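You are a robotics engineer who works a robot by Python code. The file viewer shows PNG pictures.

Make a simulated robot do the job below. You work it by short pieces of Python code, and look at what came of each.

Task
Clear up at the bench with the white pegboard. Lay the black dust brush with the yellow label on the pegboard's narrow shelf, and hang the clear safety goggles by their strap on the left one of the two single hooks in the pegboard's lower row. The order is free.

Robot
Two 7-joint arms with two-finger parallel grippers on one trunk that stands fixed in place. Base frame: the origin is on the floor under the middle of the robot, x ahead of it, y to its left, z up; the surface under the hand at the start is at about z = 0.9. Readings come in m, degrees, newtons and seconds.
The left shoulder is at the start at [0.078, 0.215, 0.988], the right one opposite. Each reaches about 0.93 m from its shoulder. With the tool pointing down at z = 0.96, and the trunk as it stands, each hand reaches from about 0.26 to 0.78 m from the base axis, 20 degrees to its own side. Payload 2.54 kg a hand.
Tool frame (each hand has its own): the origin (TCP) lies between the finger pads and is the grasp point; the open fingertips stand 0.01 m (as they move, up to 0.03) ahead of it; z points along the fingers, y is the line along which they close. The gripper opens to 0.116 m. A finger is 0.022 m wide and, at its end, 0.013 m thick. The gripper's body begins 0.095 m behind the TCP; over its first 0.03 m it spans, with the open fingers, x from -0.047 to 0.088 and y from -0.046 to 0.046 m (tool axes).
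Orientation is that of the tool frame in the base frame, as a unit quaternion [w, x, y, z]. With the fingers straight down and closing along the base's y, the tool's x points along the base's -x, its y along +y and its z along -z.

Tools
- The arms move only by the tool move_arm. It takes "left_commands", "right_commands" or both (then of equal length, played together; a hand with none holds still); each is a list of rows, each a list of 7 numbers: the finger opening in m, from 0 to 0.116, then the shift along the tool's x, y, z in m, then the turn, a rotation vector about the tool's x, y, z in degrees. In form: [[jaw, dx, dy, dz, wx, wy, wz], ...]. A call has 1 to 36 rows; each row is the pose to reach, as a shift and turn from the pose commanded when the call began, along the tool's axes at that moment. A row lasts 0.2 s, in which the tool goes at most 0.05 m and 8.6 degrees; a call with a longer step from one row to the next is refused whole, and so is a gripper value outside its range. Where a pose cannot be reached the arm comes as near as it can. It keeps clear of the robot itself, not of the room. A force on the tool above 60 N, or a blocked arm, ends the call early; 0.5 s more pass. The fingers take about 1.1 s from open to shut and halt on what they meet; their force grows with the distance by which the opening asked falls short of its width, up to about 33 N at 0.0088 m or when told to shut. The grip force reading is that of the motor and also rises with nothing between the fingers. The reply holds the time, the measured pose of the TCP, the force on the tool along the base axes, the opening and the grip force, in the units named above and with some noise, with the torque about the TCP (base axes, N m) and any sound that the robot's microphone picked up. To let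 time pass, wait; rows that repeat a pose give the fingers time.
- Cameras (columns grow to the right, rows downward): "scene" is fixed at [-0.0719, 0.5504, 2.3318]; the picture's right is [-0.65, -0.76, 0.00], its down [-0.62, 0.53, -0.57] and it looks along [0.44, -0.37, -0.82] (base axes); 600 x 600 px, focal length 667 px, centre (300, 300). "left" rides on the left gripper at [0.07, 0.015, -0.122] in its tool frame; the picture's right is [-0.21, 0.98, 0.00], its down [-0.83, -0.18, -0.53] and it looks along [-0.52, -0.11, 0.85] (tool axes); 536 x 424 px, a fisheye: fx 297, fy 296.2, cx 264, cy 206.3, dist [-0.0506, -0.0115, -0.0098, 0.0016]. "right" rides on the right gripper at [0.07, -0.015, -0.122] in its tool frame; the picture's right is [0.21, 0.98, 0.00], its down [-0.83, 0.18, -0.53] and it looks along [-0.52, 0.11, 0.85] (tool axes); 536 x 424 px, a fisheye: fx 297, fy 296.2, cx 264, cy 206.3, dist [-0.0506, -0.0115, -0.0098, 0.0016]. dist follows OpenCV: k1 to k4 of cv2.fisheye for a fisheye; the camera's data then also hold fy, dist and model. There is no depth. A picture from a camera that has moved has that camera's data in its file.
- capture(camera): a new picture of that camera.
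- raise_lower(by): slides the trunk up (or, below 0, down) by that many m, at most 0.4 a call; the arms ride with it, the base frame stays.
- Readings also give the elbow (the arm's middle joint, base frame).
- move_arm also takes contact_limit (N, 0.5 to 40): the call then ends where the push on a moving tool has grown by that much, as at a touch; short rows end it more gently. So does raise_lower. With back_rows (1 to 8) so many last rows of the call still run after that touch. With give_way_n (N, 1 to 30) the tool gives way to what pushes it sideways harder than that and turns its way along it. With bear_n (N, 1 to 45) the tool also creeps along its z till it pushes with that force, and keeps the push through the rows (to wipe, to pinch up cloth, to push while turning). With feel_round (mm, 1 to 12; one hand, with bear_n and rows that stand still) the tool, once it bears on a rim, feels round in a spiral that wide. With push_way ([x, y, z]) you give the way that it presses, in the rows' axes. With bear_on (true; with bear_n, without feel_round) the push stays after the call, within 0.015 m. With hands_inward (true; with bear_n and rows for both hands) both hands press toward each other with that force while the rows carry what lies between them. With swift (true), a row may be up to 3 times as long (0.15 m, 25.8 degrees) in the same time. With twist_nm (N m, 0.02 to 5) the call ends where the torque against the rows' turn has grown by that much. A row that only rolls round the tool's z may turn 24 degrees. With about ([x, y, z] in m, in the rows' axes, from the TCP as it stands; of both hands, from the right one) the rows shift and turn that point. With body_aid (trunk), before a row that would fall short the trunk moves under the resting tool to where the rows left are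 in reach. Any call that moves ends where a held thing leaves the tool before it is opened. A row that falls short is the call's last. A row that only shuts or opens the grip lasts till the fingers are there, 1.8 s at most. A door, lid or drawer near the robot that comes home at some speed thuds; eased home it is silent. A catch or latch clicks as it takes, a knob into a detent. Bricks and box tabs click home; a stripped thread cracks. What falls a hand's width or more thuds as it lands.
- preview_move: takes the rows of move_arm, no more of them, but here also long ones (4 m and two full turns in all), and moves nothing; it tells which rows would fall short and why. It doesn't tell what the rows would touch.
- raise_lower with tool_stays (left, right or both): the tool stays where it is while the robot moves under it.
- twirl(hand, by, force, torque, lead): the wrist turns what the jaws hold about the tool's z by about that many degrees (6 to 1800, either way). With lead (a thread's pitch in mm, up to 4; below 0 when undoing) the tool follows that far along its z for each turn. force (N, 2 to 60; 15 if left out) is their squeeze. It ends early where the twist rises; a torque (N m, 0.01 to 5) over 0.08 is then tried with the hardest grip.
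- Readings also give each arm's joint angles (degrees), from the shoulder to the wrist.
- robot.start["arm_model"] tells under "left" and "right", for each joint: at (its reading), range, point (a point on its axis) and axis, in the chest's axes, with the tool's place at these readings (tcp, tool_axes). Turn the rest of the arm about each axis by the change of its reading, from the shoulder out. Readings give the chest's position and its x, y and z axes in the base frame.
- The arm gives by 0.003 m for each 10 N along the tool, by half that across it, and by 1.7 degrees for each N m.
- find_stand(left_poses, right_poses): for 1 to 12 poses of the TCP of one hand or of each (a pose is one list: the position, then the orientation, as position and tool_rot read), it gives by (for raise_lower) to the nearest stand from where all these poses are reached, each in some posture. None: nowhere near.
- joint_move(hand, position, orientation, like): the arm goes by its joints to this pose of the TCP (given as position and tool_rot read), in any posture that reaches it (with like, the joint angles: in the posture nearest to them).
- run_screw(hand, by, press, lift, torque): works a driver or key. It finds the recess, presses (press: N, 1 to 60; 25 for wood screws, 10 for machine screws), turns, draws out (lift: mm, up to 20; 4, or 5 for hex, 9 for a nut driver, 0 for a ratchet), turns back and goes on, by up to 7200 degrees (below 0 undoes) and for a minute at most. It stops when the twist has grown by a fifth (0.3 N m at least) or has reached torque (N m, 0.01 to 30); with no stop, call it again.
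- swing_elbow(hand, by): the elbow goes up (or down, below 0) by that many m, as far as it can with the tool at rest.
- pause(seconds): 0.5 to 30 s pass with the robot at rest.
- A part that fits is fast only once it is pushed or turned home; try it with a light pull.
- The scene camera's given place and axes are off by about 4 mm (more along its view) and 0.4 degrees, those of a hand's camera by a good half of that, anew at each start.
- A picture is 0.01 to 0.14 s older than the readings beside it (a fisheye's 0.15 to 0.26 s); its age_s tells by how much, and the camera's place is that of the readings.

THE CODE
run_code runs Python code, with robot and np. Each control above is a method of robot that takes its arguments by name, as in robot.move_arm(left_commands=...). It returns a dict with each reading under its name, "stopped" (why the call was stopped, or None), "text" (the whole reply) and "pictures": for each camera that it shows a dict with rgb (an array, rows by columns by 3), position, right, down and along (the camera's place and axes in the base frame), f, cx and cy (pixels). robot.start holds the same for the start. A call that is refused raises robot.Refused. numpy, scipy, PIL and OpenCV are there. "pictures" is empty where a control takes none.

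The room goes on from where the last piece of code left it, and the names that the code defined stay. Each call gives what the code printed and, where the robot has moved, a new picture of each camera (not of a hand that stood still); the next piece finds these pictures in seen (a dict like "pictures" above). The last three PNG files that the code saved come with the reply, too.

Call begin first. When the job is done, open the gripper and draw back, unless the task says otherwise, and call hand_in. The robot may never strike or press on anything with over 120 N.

Request:
begin()

```text
The code runs in /workdir/runs/start0.
time_s: 0.0
left_position: [0.467, 0.2157, 1.1445]
left_tool_rot: [-0.001, 0.0, 1.0, 0.0]
left_contact_force: [-0.9, 0.0, 0.1]
left_torque: [0.02, 0.03, 0.01]
left_grip_width: 0.116
left_grasp_force: 0.0
left_joint angles: [146.4, 38.3, -107.7, 80.7, -49.1, 115.2, -135.3]
left_elbow: [0.2424, 0.4149, 1.2242]
right_position: [0.3558, -0.2161, 1.1242]
right_tool_rot: [0.0, 0.001, 1.0, 0.0]
right_contact_force: [0.7, -0.1, -0.9]
right_torque: [0.03, -0.03, -0.01]
right_grip_width: 0.1159
right_grasp_force: 0.0
right_joint angles: [-6.3, 138.0, 48.7, 102.3, -32.7, 105.1, -134.6]
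right_elbow: [0.122, -0.4372, 1.254]
trunk travel left (down, up): [-0.225, 0.064]
chest position: [0.0486, -0.0007, 0.9893]
chest axes: [[1.0, 0.0, 0.0], [0.0, 1.0, 0.0], [0.0, 0.0, 1.0]]
at 0 s; pictures: scene, right, left
```

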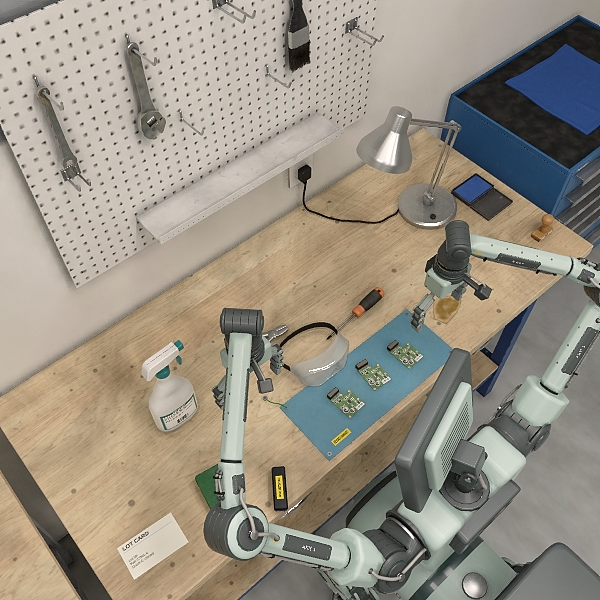

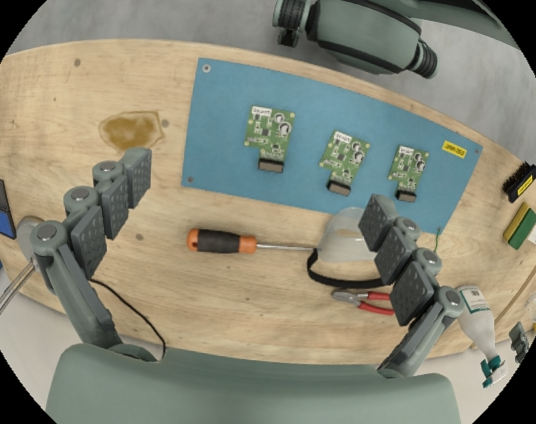

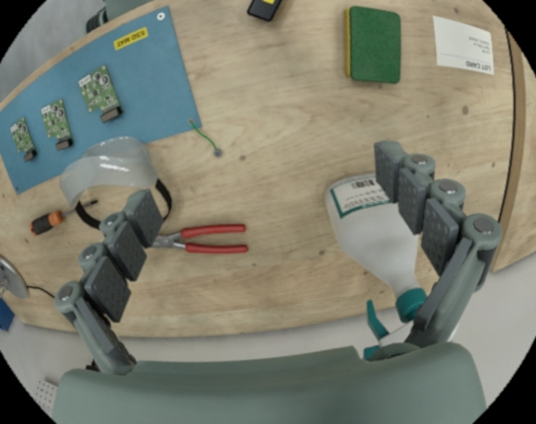

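```python
import cv2, json
from PIL import Image
from scipy.spatial.transform import Rotation as R
print(robot.start.keys())
for k,v in robot.start['pictures'].items():
    print(k,{a:(b if a!='rgb' else b.shape) for a,b in v.items()})
print(robot.start['arm_model'])
def crop(pic,box,scale,name):
    im=Image.fromarray(pic['rgb']).crop(box)
    im=im.resize((int(im.width*scale),int(im.height*scale)),Image.LANCZOS); im.save(name)
P0=robot.start['pictures']
crop(P0['scene'],(0,0,420,300),3,'a.png')
crop(P0['scene'],(180,270,480,570),4,'b.png')
```

```text
dict_keys(['stopped', 'text', 'time_s', 'left_position', 'left_tool_rot', 'left_contact_force', 'left_torque', 'left_grip_width', 'left_grasp_force', 'left_joint angles', 'left_elbow', 'right_position', 'right_tool_rot', 'right_contact_force', 'right_torque', 'right_grip_width', 'right_grasp_force', 'right_joint angles', 'right_elbow', 'trunk travel left (down, up)', 'chest position', 'chest axes', 'pictures', 'arm_model'])
scene {'position': array([-0.0719,  0.5504,  2.3318]), 'right': array([-0.6518, -0.7584,  0.    ]), 'down': array([-0.6205,  0.5333, -0.575 ]), 'along': array([ 0.4361, -0.3748, -0.8182]), 'f': 667.2, 'cx': 300.0, 'cy': 300.0, 'age_s': 0.076, 'rgb': (600, 600, 3)}
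right {'position': array([ 0.2862, -0.2292,  1.2469]), 'right': array([-0.2146,  0.9767,  0.    ]), 'down': array([0.8252, 0.1813, 0.535 ]), 'along': array([ 0.5225,  0.1148, -0.8448]), 'f': 297.0, 'cx': 264.0, 'cy': 206.3, 'fy': 296.2, 'dist': array([-0.0506, -0.0115, -0.0098,  0.0016]), 'model': 'fisheye', 'age_s': 0.232, 'rgb': (424, 536, 3)}
left {'position': array([0.3982, 0.2298, 1.2665]), 'right': array([ 2.151e-01,  9.766e-01, -1.000e-04]), 'down': array([ 0.8263, -0.1819,  0.533 ]), 'along': array([ 0.5205, -0.1148, -0.8461]), 'f': 297.0, 'cx': 264.0, 'cy': 206.3, 'fy': 296.2, 'dist': array([-0.0506, -0.0115, -0.0098,  0.0016]), 'model': 'fisheye', 'age_s': 0.222, 'rgb': (424, 536, 3)}
{'left': {'at': [146.38, 38.3, -107.68, 80.66, -49.12, 115.16, -135.25], 'range': [[-66.0, 170.0], [-23.0, 147.0], [-147.0, 147.0], [2.0, 144.0], [-164.0, 164.0], [-115.0, 115.0], [-172.0, 172.0]], 'point': [[0.03, 0.1506, 0.0], [0.03, 0.215, 0.0], [0.0756, 0.2801, 0.0686], [0.1937, 0.417, 0.2352], [0.2703, 0.3623, 0.2933], [0.4189, 0.215, 0.3916], [0.4189, 0.215, 0.3366]], 'axis': [[0.0, -1.0, 0.0], [-0.8327, 0.0, 0.5537], [-0.4345, -0.6198, -0.6535], [0.6891, 0.2384, -0.6843], [-0.6427, 0.6372, -0.4253], [0.7041, 0.7101, 0.0], [-0.0001, 0.0001, 1.0]], 'slides': [False, False, False, False, False, False, False], 'tcp': [0.4189, 0.215, 0.1566], 'tool_axes': [[-1.0, 0.0001, -0.0001], [0.0001, 1.0, -0.0001], [0.0001, -0.0001, -1.0]]}, 'right': {'at': [-6.27, 137.95, 48.66, 102.31, -32.72, 105.06, -134.56], 'range': [[-66.0, 170.0], [-23.0, 147.0], [-147.0, 147.0], [2.0, 144.0], [-164.0, 164.0], [-115.0, 115.0], [-172.0, 172.0]], 'point': [[0.03, -0.1506, 0.0], [0.03, -0.215, 0.0], [0.0385, -0.2853, 0.0775], [0.0726, -0.4383, 0.2669], [0.151, -0.3742, 0.3115], [0.3077, -0.2152, 0.3717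], [0.3078, -0.2152, 0.3167]], 'axis': [[0.0, -1.0, 0.0], [-0.994, 0.0, 0.1093], [0.0812, -0.6697, 0.7381], [-0.6979, 0.4905, 0.5218], [0.6779, 0.6875, 0.2604], [-0.7121, 0.7021, 0.0], [0.0004, 0.0003, -1.0]], 'slides': [False, False, False, False, False, False, False], 'tcp': [0.3078, -0.2151, 0.1367], 'tool_axes': [[-1.0, 0.0006, -0.0004], [0.0006, 1.0, 0.0003], [0.0004, 0.0003, -1.0]]}}
at 0 s; pictures: a.png, b.png
```

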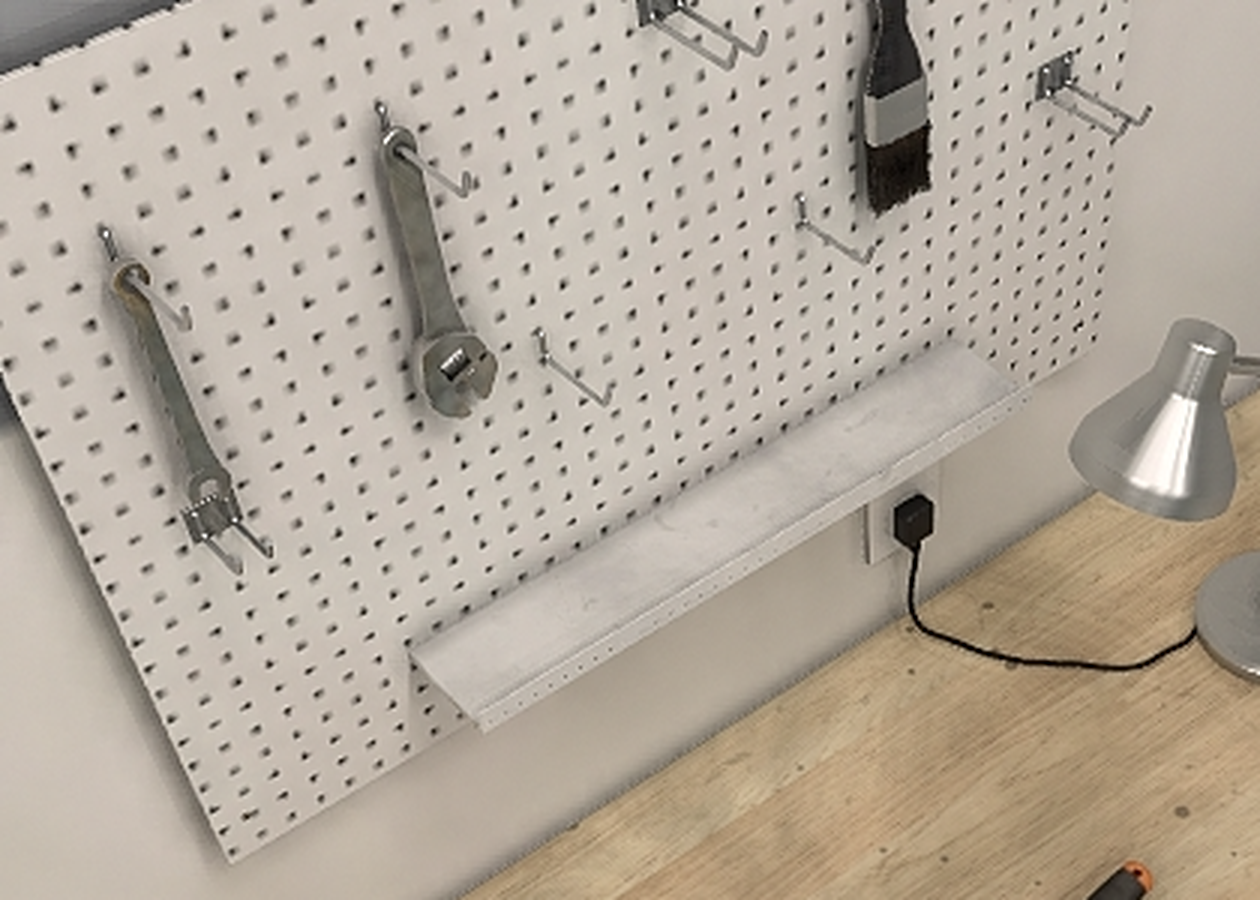

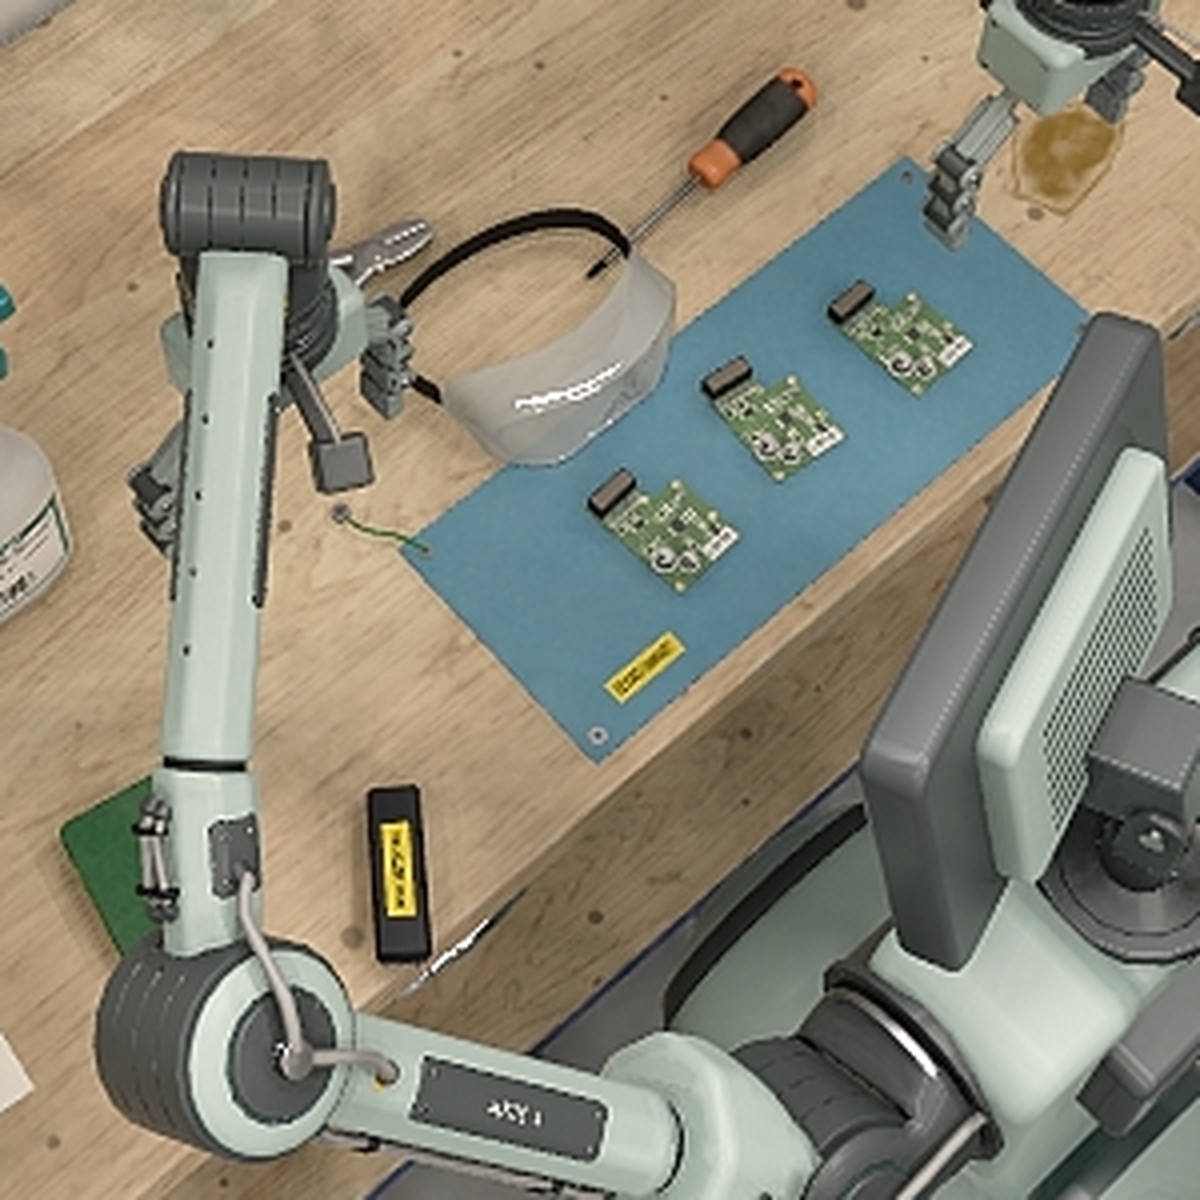

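```python
def ray(pic,u,v):
    if pic.get('model')=='fisheye':
        K=np.array([[pic['f'],0,pic['cx']],[0,pic['fy'],pic['cy']],[0,0,1.]])
        xd=(u-pic['cx'])/pic['f']; yd=(v-pic['cy'])/pic['fy']
        td=np.hypot(xd,yd); k=pic['dist']; t=td
        for _ in range(30):
            f=t*(1+k[0]*t**2+k[1]*t**4+k[2]*t**6+k[3]*t**8)-td
            df=1+3*k[0]*t**2+5*k[1]*t**4+7*k[2]*t**6+9*k[3]*t**8
            t-=f/df
        s=np.sin(t)/max(td,1e-9)
        c=np.array([xd*s,yd*s,np.cos(t)])
    else:
        c=np.array([(u-pic['cx'])/pic['f'],(v-pic['cy'])/pic['f'],1.]); c/=np.linalg.norm(c)
    d=c[0]*np.array(pic['right'])+c[1]*np.array(pic['down'])+c[2]*np.array(pic['along'])
    return np.array(pic['position']),d/np.linalg.norm(d)
def proj(pic,P):
    q=np.array(P)-pic['position']
    x,y,z=q@pic['right'],q@pic['down'],q@pic['along']
    if pic.get('model')=='fisheye':
        r=np.hypot(x,y); t=np.arctan2(r,z); k=pic['dist']
        td=t*(1+k[0]*t**2+k[1]*t**4+k[2]*t**6+k[3]*t**8)
        return np.array([pic['cx']+pic['f']*td*x/max(r,1e-9),pic['cy']+pic['fy']*td*y/max(r,1e-9)])
    return np.array([pic['cx']+pic['f']*x/z,pic['cy']+pic['f']*y/z])
def hit(pic,u,v,val,ax=2):
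    o,d=ray(pic,u,v); return o+d*(val-o[ax])/d[ax]
def tri(*obs):
    A=np.zeros((3,3));b=np.zeros(3);rs=[]
    for pic,u,v in obs:
        o,d=ray(pic,u,v); M=np.eye(3)-np.outer(d,d);A+=M;b+=M@o;rs.append((o,M))
    p=np.linalg.solve(A,b)
    return p,[round(float(np.linalg.norm(M@(p-o))),4) for o,M in rs]
np.set_printoptions(precision=4,suppress=True)
S,L,Rr=P0['scene'],P0['left'],P0['right']
print('mat corner front-left',tri((S,329.5,454),(L,161,16),(Rr,478,149)))
print('mat corner back-right',tri((S,406.7,314),(Rr,189,180)))
print('mat stud',tri((S,265,398),(L,218,152)))
for n,(u,v) in dict(brushfar=(278,467.5),brushnear=(281,510),gogL=(291,368),gogR=(340,335),front=(325,382),strapfar=(310,325)).items():
    print(n,hit(S,u,v,0.9),hit(S,u,v,0.93))
print('wall base',hit(S,160,297,0.9),hit(S,300,207,0.9),hit(S,0,397,0.9))
```

```text
mat corner front-left (array([0.3249, 0.1191, 0.9027]), [0.0026, 0.0025, 0.0002])
mat corner back-right (array([ 0.4814, -0.2893,  0.8961]), [0.002, 0.002])
mat stud (array([0.525 , 0.143 , 0.9079]), [0.0027, 0.0027])
brushfar [0.3771 0.2292 0.9   ] [0.3676 0.236  0.93  ]
brushnear [0.2998 0.2848 0.9   ] [0.292  0.2904 0.93  ]
gogL [0.5513 0.0438 0.9   ] [0.5383 0.0544 0.93  ]
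gogR [ 0.5432 -0.1117  0.9   ] [ 0.5303 -0.0978  0.93  ]
front [0.4684 0.0065 0.9   ] [0.4571 0.0179 0.93  ]
strapfar [ 0.6154 -0.074   0.9   ] [ 0.601  -0.0609  0.93  ]
wall base [0.9387 0.1676 0.9   ] [ 0.9419 -0.3209  0.9   ] [0.9426 0.6198 0.9   ]
at 0 s; pictures: none, as the robot has not moved
```

```python
for X in (0.91,0.925):
  for n,(u,v) in dict(shelfBL=(137,216.5),shelfBR=(317,112.5),hookL=(182,119),hookR=(268,75),boardBL=(77,287),boardBR=(366,116),wrench=(152,139)).items():
    print(X,n,hit(S,u,v,X,0))
def quat2R(q): return R.from_quat([q[1],q[2],q[3],q[0]]).as_matrix()
def R2quat(M):
    q=R.from_matrix(M).as_quat(); return [float(q[3]),float(q[0]),float(q[1]),float(q[2])]
ST={'last':robot.start}
def upd(r):
    ST['last']={**ST['last'],**{k:v for k,v in r.items()}}
    return r
def pose(h):
    r=ST['last']; return np.array(r[h+'_position']),quat2R(r[h+'_tool_rot'])
JAW={'left':0.116,'right':0.116}
def mkrows(h,wps,jaw,step=0.03,astep=6.0,start=None):
    p0,R0=start if start is not None else pose(h)
    rows=[];pp,Rp=p0,R0
    for (p,M) in wps:
        p=np.array(p,float); M=Rp if M is None else M
        rv=R.from_matrix(Rp.T@M).as_rotvec()
        n=max(1,int(np.ceil(max(np.linalg.norm(p-pp)/step,np.degrees(np.linalg.norm(rv))/astep))))
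        for i in range(1,n+1):
            pi=pp+(p-pp)*i/n; Mi=Rp@R.from_rotvec(rv*i/n).as_matrix()
            rows.append([jaw]+list(map(float,R0.T@(pi-p0)))+list(map(float,np.degrees(R.from_matrix(R0.T@Mi).as_rotvec()))))
        pp,Rp=p,M
    return rows
def show(h,r=None):
    r=ST['last']; p,M=pose(h)
    print(h,'t',r['time_s'],'p',p,'z',M[:,2].round(3),'x',M[:,0].round(3),'F',r[h+'_contact_force'],'T',r[h+'_torque'],'w',r[h+'_grip_width'],'g',r[h+'_grasp_force'],'J',r[h+'_joint angles'],'elb',r[h+'_elbow'],'stopped',r['stopped'])
    for l in r['text'].split('\n'):
        if any(s in l.lower() for s in ('sound','heard','short','micro')): print('  >>',l)
def go(h,p,M=None,jaw=None,step=0.03,astep=6.0,hold=0,wps=None,**kw):
    if jaw is not None: JAW[h]=jaw
    rows=mkrows(h,wps if wps is not None else [(p,M)],JAW[h],step,astep)
    rows+= [rows[-1]]*hold
    assert len(rows)<=36,len(rows)
    r=upd(robot.move_arm(**{h+'_commands':rows},**kw)); show(h); return r
def prev(h,wps,start=None):
    rows=mkrows(h,wps,JAW[h],0.08,15)
    r=robot.preview_move(**{h+'_commands':rows}); print(len(rows),r['text']); return r
def Rz(a): return R.from_euler('z',a,degrees=True).as_matrix()
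def Ry(a): return R.from_euler('y',a,degrees=True).as_matrix()
def Rx(a): return R.from_euler('x',a,degrees=True).as_matrix()
DOWN=np.diag([-1.,1,-1])
def ori(yaw=0,pitch=0,roll=0):
    # pitch: fingers tilt from down toward +x ; yaw about base z ; roll about tool z
    return Rz(yaw)@Ry(-pitch)@DOWN@Rz(roll)
print(ori(0,90))
prev('left',[([0.55,0.2,1.25],ori(0,60))])
prev('left',[([0.33,0.26,1.08],ori(-36,0))])
```

```text
0.91 shelfBL [0.91   0.1765 1.243 ]
0.91 shelfBR [ 0.91   -0.349   1.2462]
0.91 hookL [0.91   0.0247 1.4283]
0.91 hookR [ 0.91   -0.2017  1.4258]
0.91 boardBL [0.91   0.3562 1.1421]
0.91 boardBR [ 0.91   -0.5295  1.1384]
0.91 wrench [0.91   0.0997 1.4184]
0.925 shelfBL [0.925  0.1708 1.2264]
0.925 shelfBR [ 0.925  -0.3628  1.2296]
0.925 hookL [0.925  0.0166 1.4145]
0.925 hookR [ 0.925  -0.2132  1.412 ]
0.925 boardBL [0.925  0.3533 1.1239]
0.925 boardBR [ 0.925  -0.546   1.1202]
0.925 wrench [0.925  0.0928 1.4045]
[[-0.  0.  1.]
 [ 0.  1.  0.]
 [-1.  0. -0.]]
5 every row is in reach
3 every row is in reach
at 0 s; pictures: scene
```

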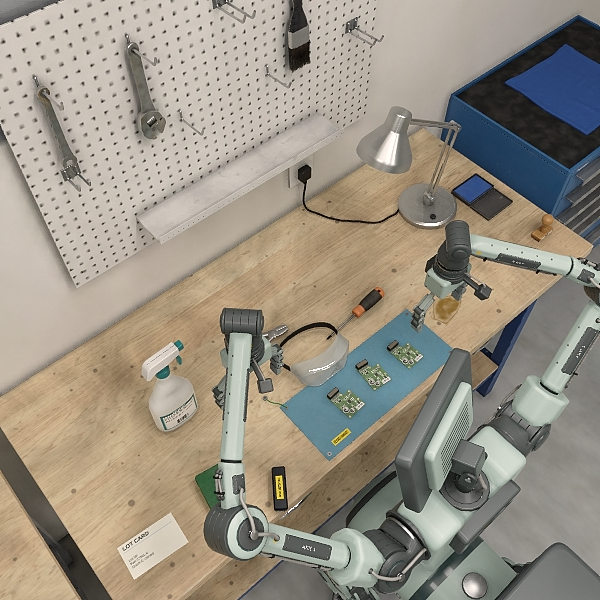

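```python
r=go('left',[0.60,0.17,1.33],ori(0,55),hold=2)
def cap(c):
    r=robot.capture(camera=c); return r['pictures'][c]
V1=cap('left')
crop(V1,(0,0,536,424),2.2,'a.png')
```

```text
left t 2.7 p [0.5993 0.1687 1.3308] z [ 0.818  0.004 -0.575] x [-0.575 -0.003 -0.818] F [-0.4, -0.6, 0.1] T [-0.05, 0.02, 0.0] w 0.116 g 0.0 J [153.3, 30.0, -103.7, 72.1, -80.4, 83.3, -139.3] elb [0.224, 0.3738, 1.2675] stopped None
at 3 s; pictures: scene, left, a.png
```

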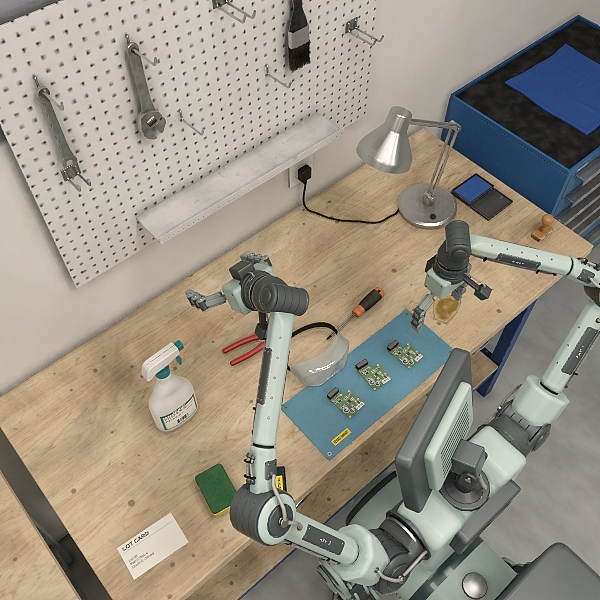

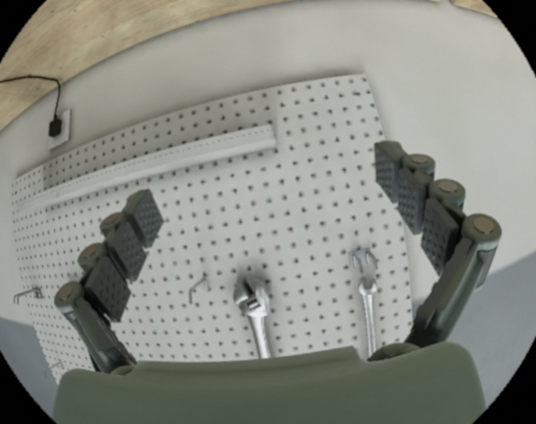

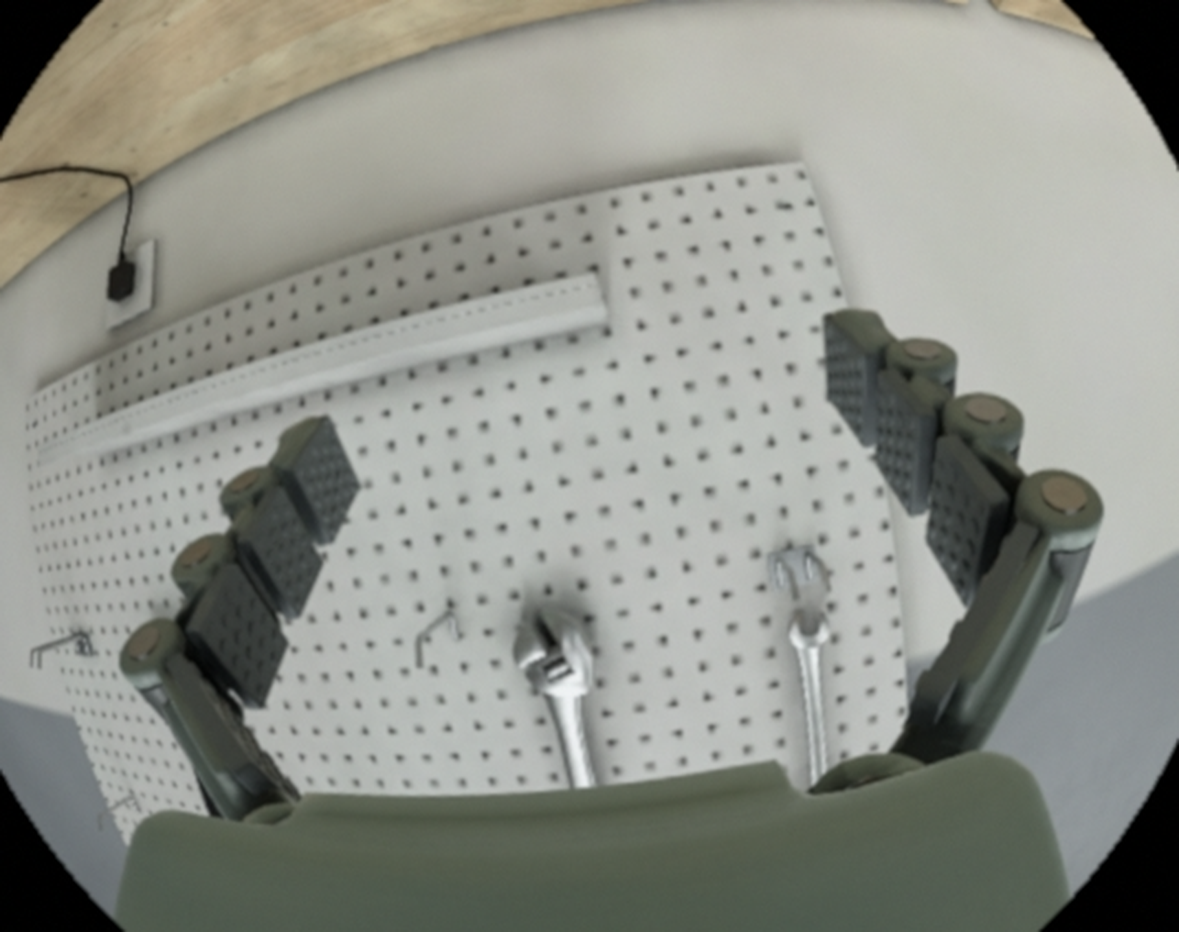

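```python
r=go('left',[0.74,0.12,1.39],ori(0,55),hold=3)
V2=cap('left')
crop(V2,(0,0,536,424),2.2,'a.png')
r=go('left',[0.74,-0.02,1.39],ori(0,55),hold=3)
V3=cap('left')
crop(V3,(0,0,536,424),2.2,'b.png')
```

```text
left t 4.4 p [0.7125 0.13   1.3766] z [ 0.819 -0.007 -0.573] x [-0.573  0.005 -0.819] F [0.2, 0.6, -0.6] T [-0.02, -0.02, -0.02] w 0.116 g 0.0 J [140.5, -4.3, -103.1, 5.7, -77.5, 84.2, -170.4] elb [0.302, 0.1694, 1.2511] stopped None
  >> left hand out of reach, approached as far as the arm can: row 5 (row 5: joint 7 at its end (1 is at the shoulder); short by 0.004 m and 0.0 degrees)
left t 4.9 p [0.7134 0.1257 1.3769] z [ 0.822 -0.003 -0.57 ] x [-0.57   0.005 -0.822] F [-0.9, 0.7, -0.4] T [0.01, 0.01, 0.03] w 0.116 g 0.0 J [140.5, -4.5, -103.1, 6.2, -77.6, 84.0, -169.7] elb [0.3004, 0.1673, 1.2537] stopped None
  >> left hand out of reach, approached as far as the arm can: row 1 (row 1: the arm is stretched; short by 0.021 m and 0.0 degrees)
at 5 s; pictures: scene, left, a.png, b.png
```

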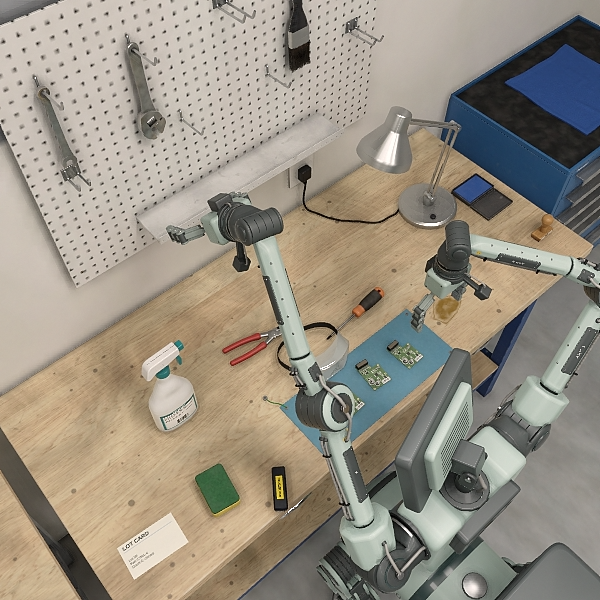

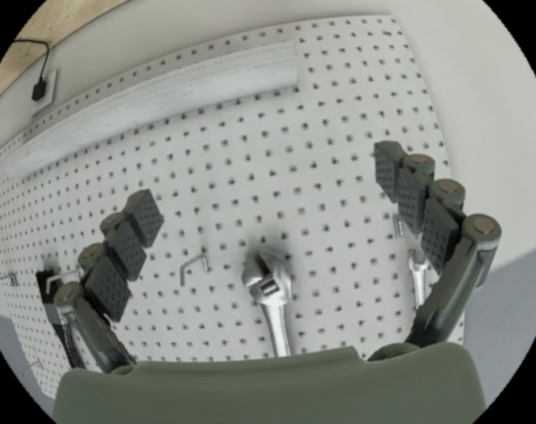

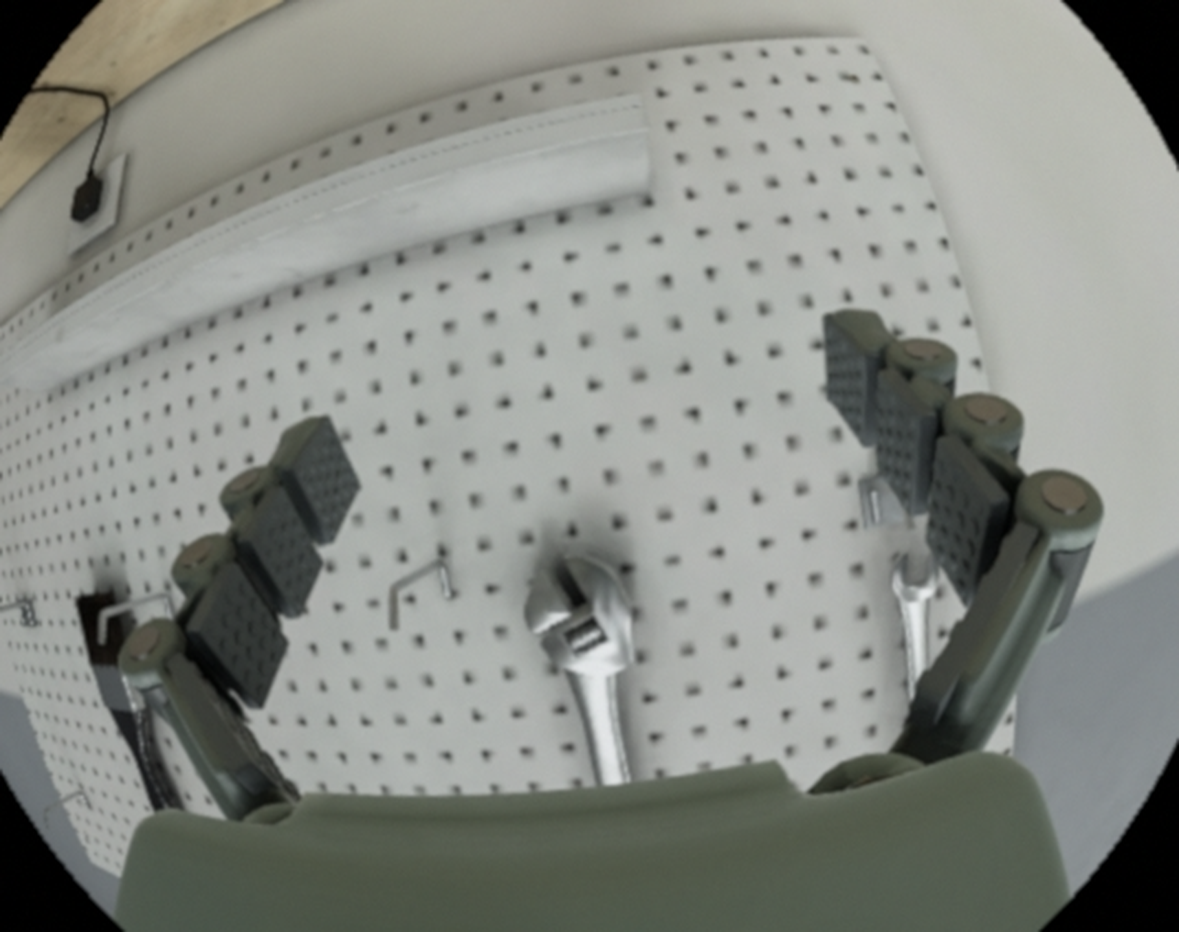

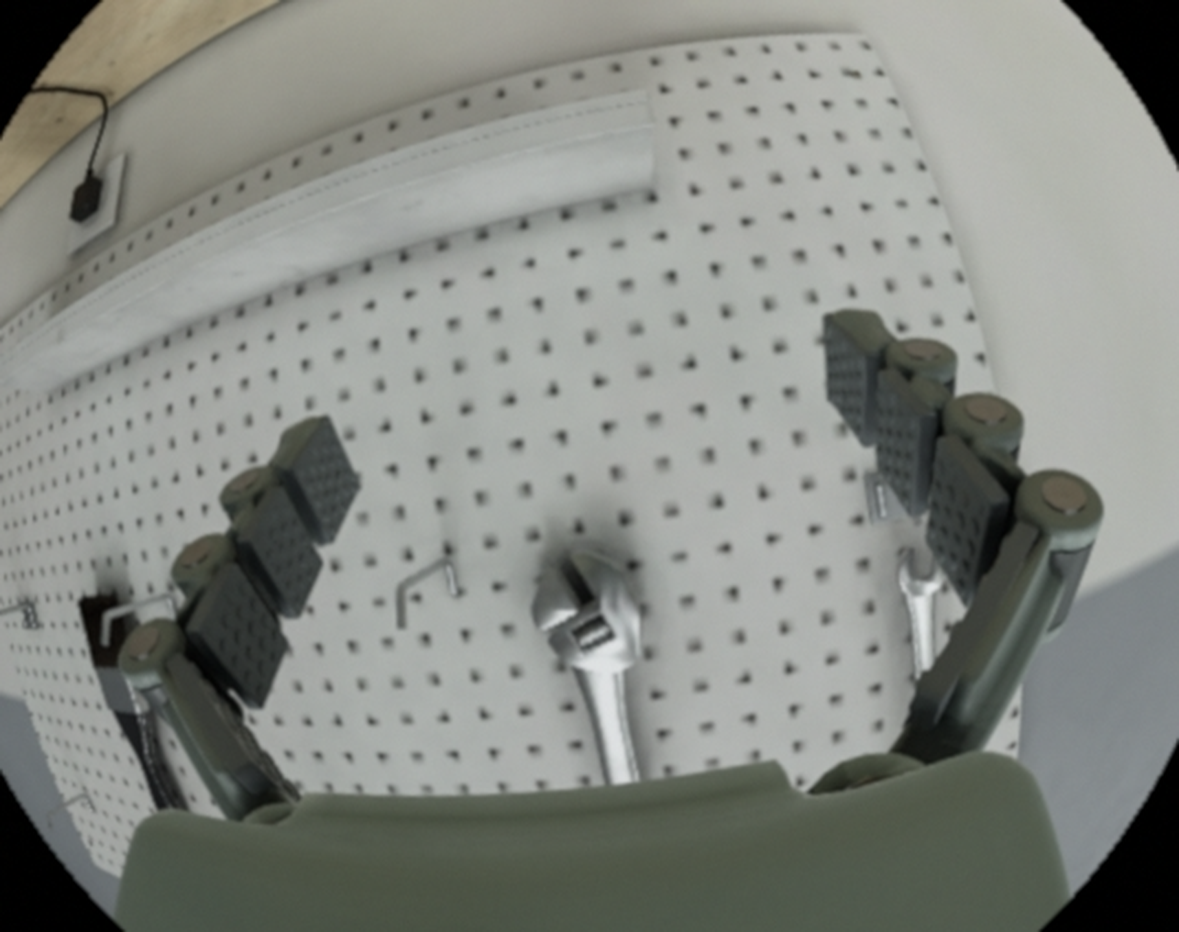

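```python
def c(pic,u,v,s,o=(0,0)): return (pic,o[0]+u/s-0.5+0.5/s,o[1]+v/s-0.5+0.5/s)
print('tip',tri(c(V1,420,665,2.2),c(V2,393,628,2.2),c(S,611,386,3)))
print('bend',tri(c(V1,420,636,2.2),c(V2,394,589,2.2),c(S,606,403,3)))
print('root',tri(c(V1,452,612,2.2),c(V2,442,562,2.2),c(S,546,358,3)))
print('upper',tri(c(V1,458,638,2.2),c(V2,450,598,2.2),c(S,540,330,3)))
print('shelf BL',tri(c(V1,607,320,2.2),c(V2,650,192,2.2),c(S,411,650,3)))
print('shelf FL low',tri(c(V1,596,272,2.2),c(V2,642,93,2.2),c(S,485,732,3)))
print('shelf FL top',tri(c(V1,601,297,2.2),c(V2,646,128,2.2),c(S,476,712,3)))
print('board BL',tri(c(V1,803,162,2.2),c(V2,866,38,2.2),c(S,232,862,3)))
crop(V2,(220,20,340,110),9,'a.png')
crop(S,(125,190,215,255),12,'b.png')
```

```text
tip (array([0.8487, 0.0118, 1.437 ]), [0.0001, 0.0019, 0.0019])
bend (array([0.8556, 0.0134, 1.4191]), [0.0002, 0.0021, 0.0021])
root (array([0.924 , 0.0148, 1.4152]), [0.0009, 0.0024, 0.0028])
upper (array([0.9272, 0.014 , 1.4367]), [0.0007, 0.0022, 0.0026])
shelf BL (array([0.9305, 0.1688, 1.2219]), [0.0008, 0.0007, 0.0007])
shelf FL low (array([0.8323, 0.1704, 1.2158]), [0.0004, 0.0008, 0.0005])
shelf FL top (array([0.8418, 0.1694, 1.2295]), [0.0007, 0.0006, 0.0002])
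board BL (array([0.9304, 0.3522, 1.1157]), [0.0009, 0.0017, 0.0011])
at 5 s; pictures: a.png, b.png
```

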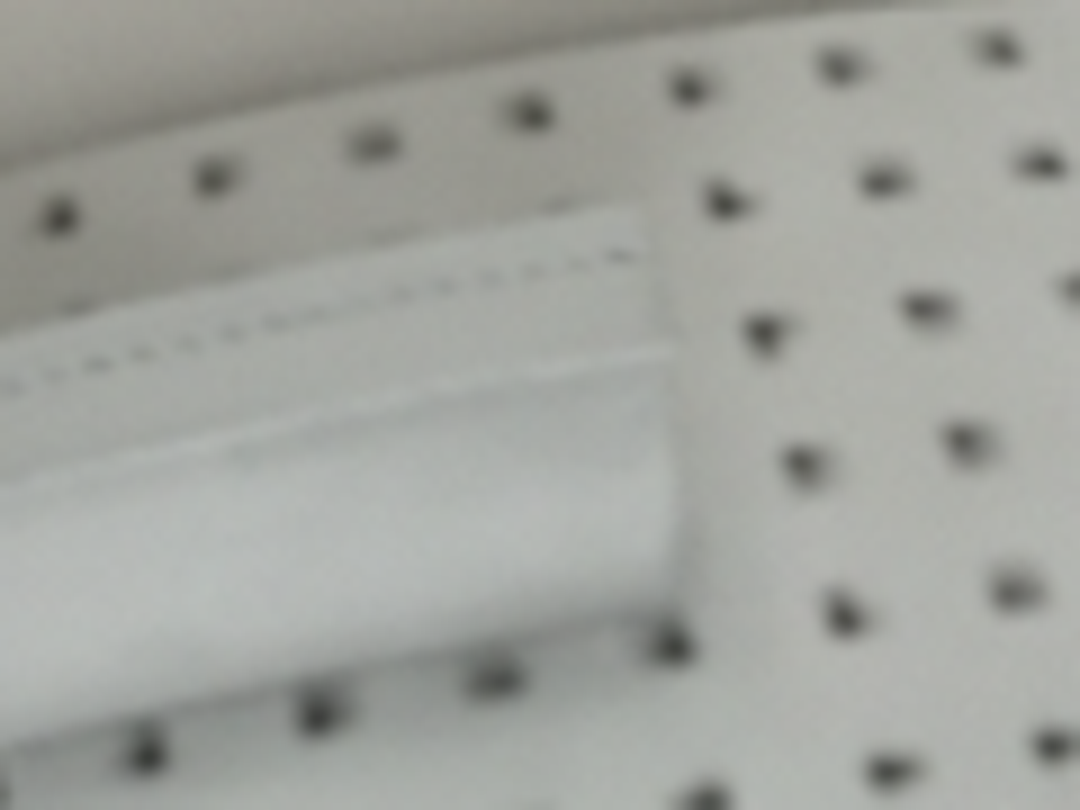

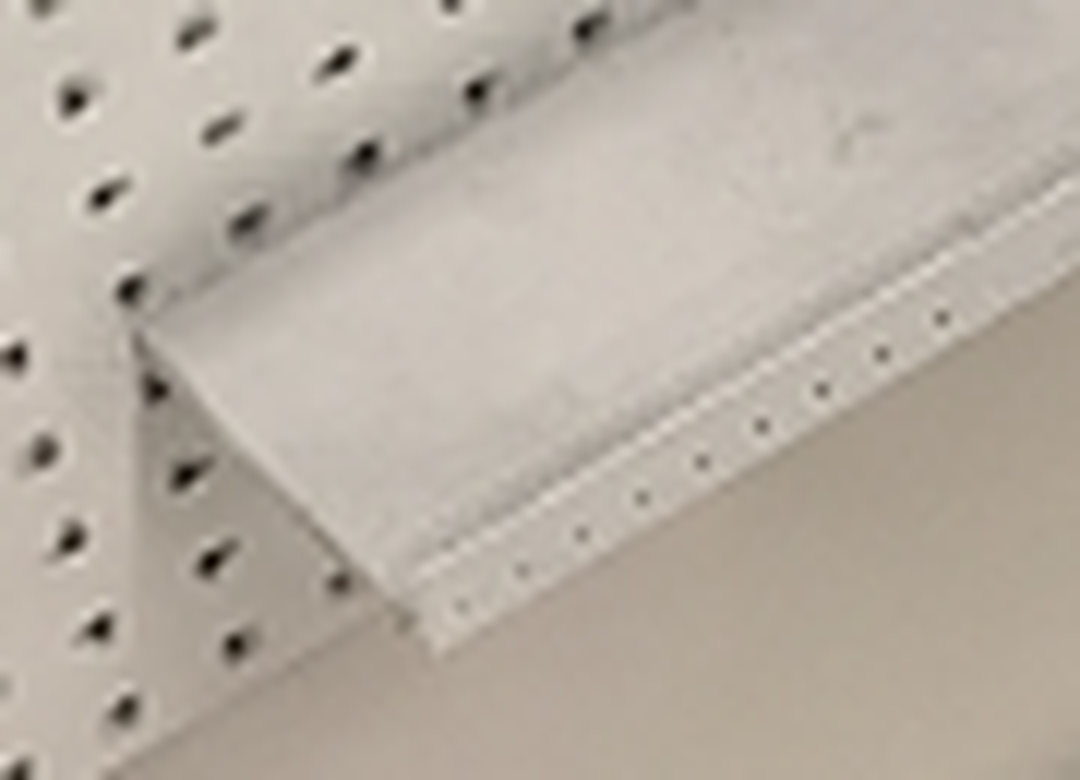

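```python
r=go('left',[0.58,0.12,1.25],ori(0,30),hold=1)
r=go('left',[0.52,0.03,1.08],ori(0,-10),hold=3)
G1=cap('left')
crop(G1,(0,0,536,424),2.2,'a.png')
```

```text
left t 7.2 p [0.5791 0.1193 1.2506] z [ 0.5   -0.003 -0.866] x [-0.866 -0.005 -0.5  ] F [0.3, -0.1, -0.4] T [0.01, 0.02, 0.03] w 0.116 g 0.0 J [146.4, 21.2, -101.4, 62.4, -67.4, 99.9, -139.0] elb [0.2652, 0.3248, 1.2633] stopped None
left t 9.2 p [0.5191 0.0283 1.0804] z [-0.171 -0.002 -0.985] x [-0.985  0.002  0.171] F [0.2, -0.1, -0.7] T [0.0, 0.04, -0.02] w 0.116 g 0.0 J [131.6, 12.3, -104.4, 63.0, -43.5, 110.7, -127.2] elb [0.3396, 0.2725, 1.2128] stopped None
at 9 s; pictures: scene, left, a.png
```

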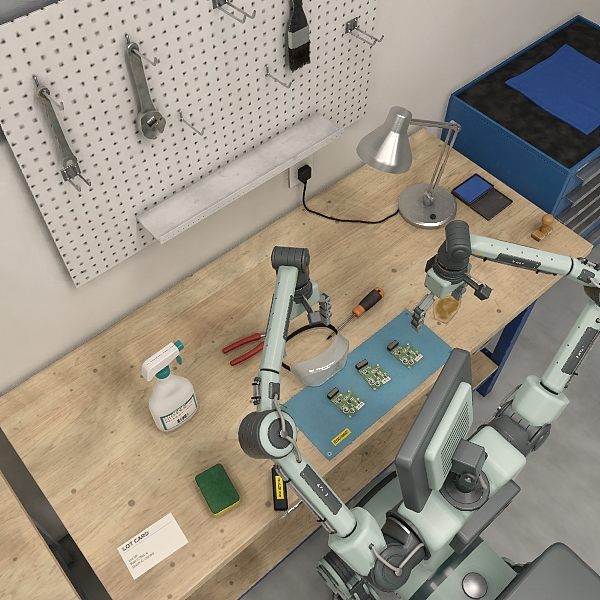

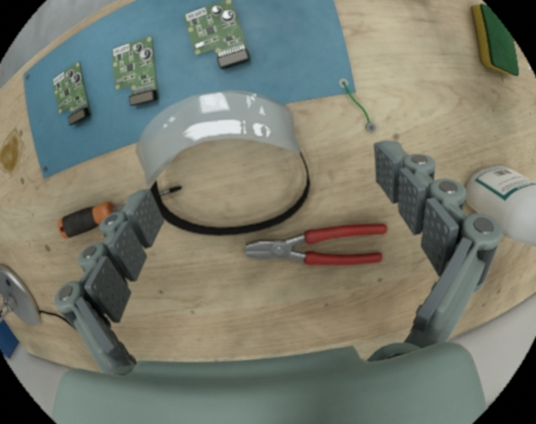

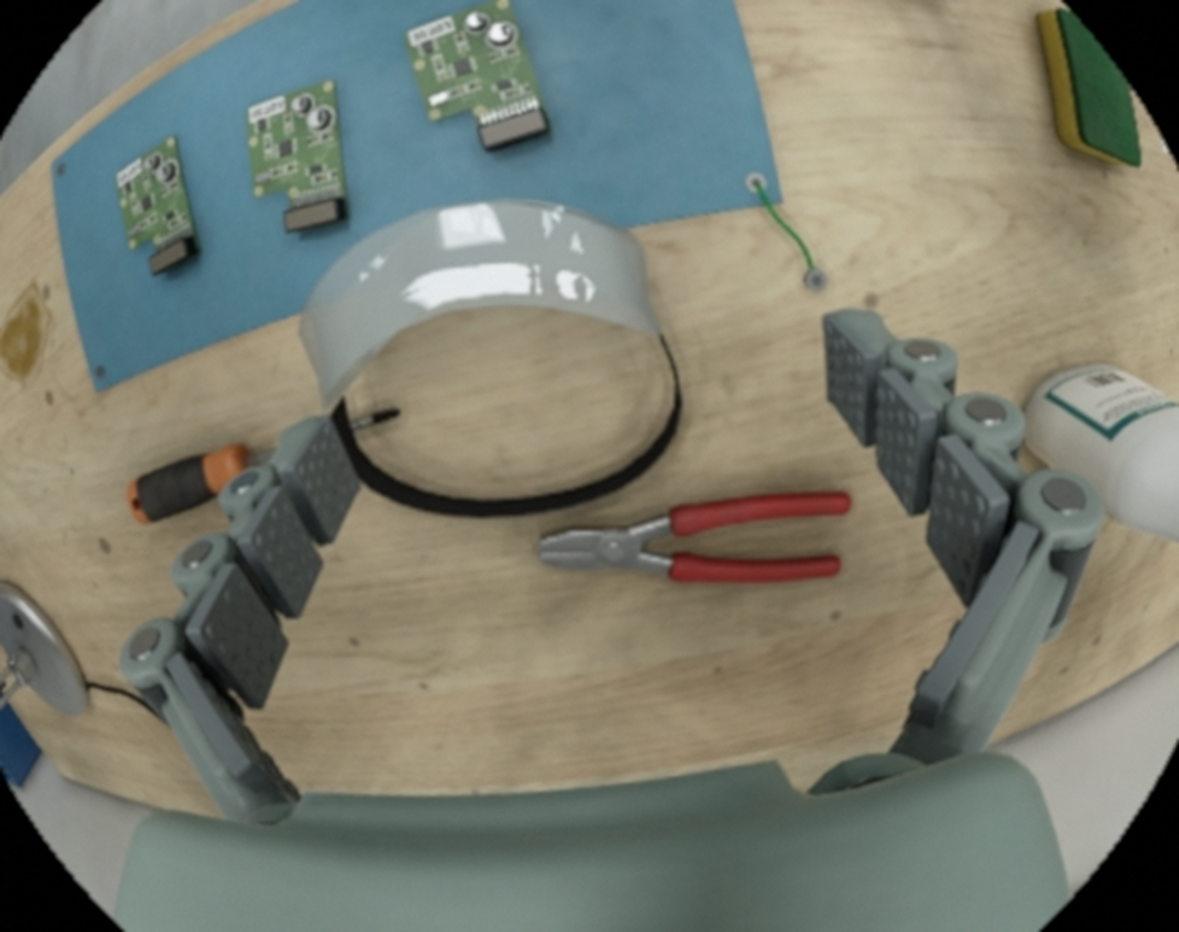

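```python
r=go('left',[0.58,-0.01,1.06],ori(0,-22),hold=3)
G2=cap('left')
crop(G2,(0,0,536,424),2.2,'a.png')
r=go('left',[0.45,0.0,1.04],ori(0,5),hold=3)
G3=cap('left')
crop(G3,(0,0,536,424),2.2,'b.png')
```

```text
left t 10.5 p [0.5603 0.0033 1.0656] z [-0.316 -0.001 -0.949] x [-0.949  0.004  0.316] F [-0.4, 0.0, -0.4] T [-0.02, 0.01, 0.02] w 0.116 g 0.1 J [134.2, -8.3, -145.0, 37.3, -10.0, 115.1, -149.7] elb [0.3359, 0.1527, 1.2179] stopped None
  >> left hand out of reach, approached as far as the arm can: row 3 (row 3: joint 3, 6 at its end (1 is at the shoulder); short by 0.024 m and 4.0 degrees)
left t 12.0 p [ 0.4494 -0.0011  1.0398] z [ 0.092  0.008 -0.996] x [-0.996 -0.002 -0.092] F [0.4, -0.1, -0.3] T [-0.01, -0.02, -0.02] w 0.116 g 0.2 J [154.8, 13.0, -122.9, 93.6, -32.7, 80.8, -122.3] elb [0.235, 0.2786, 1.2996] stopped None
at 12 s; pictures: scene, left, a.png, b.png
```

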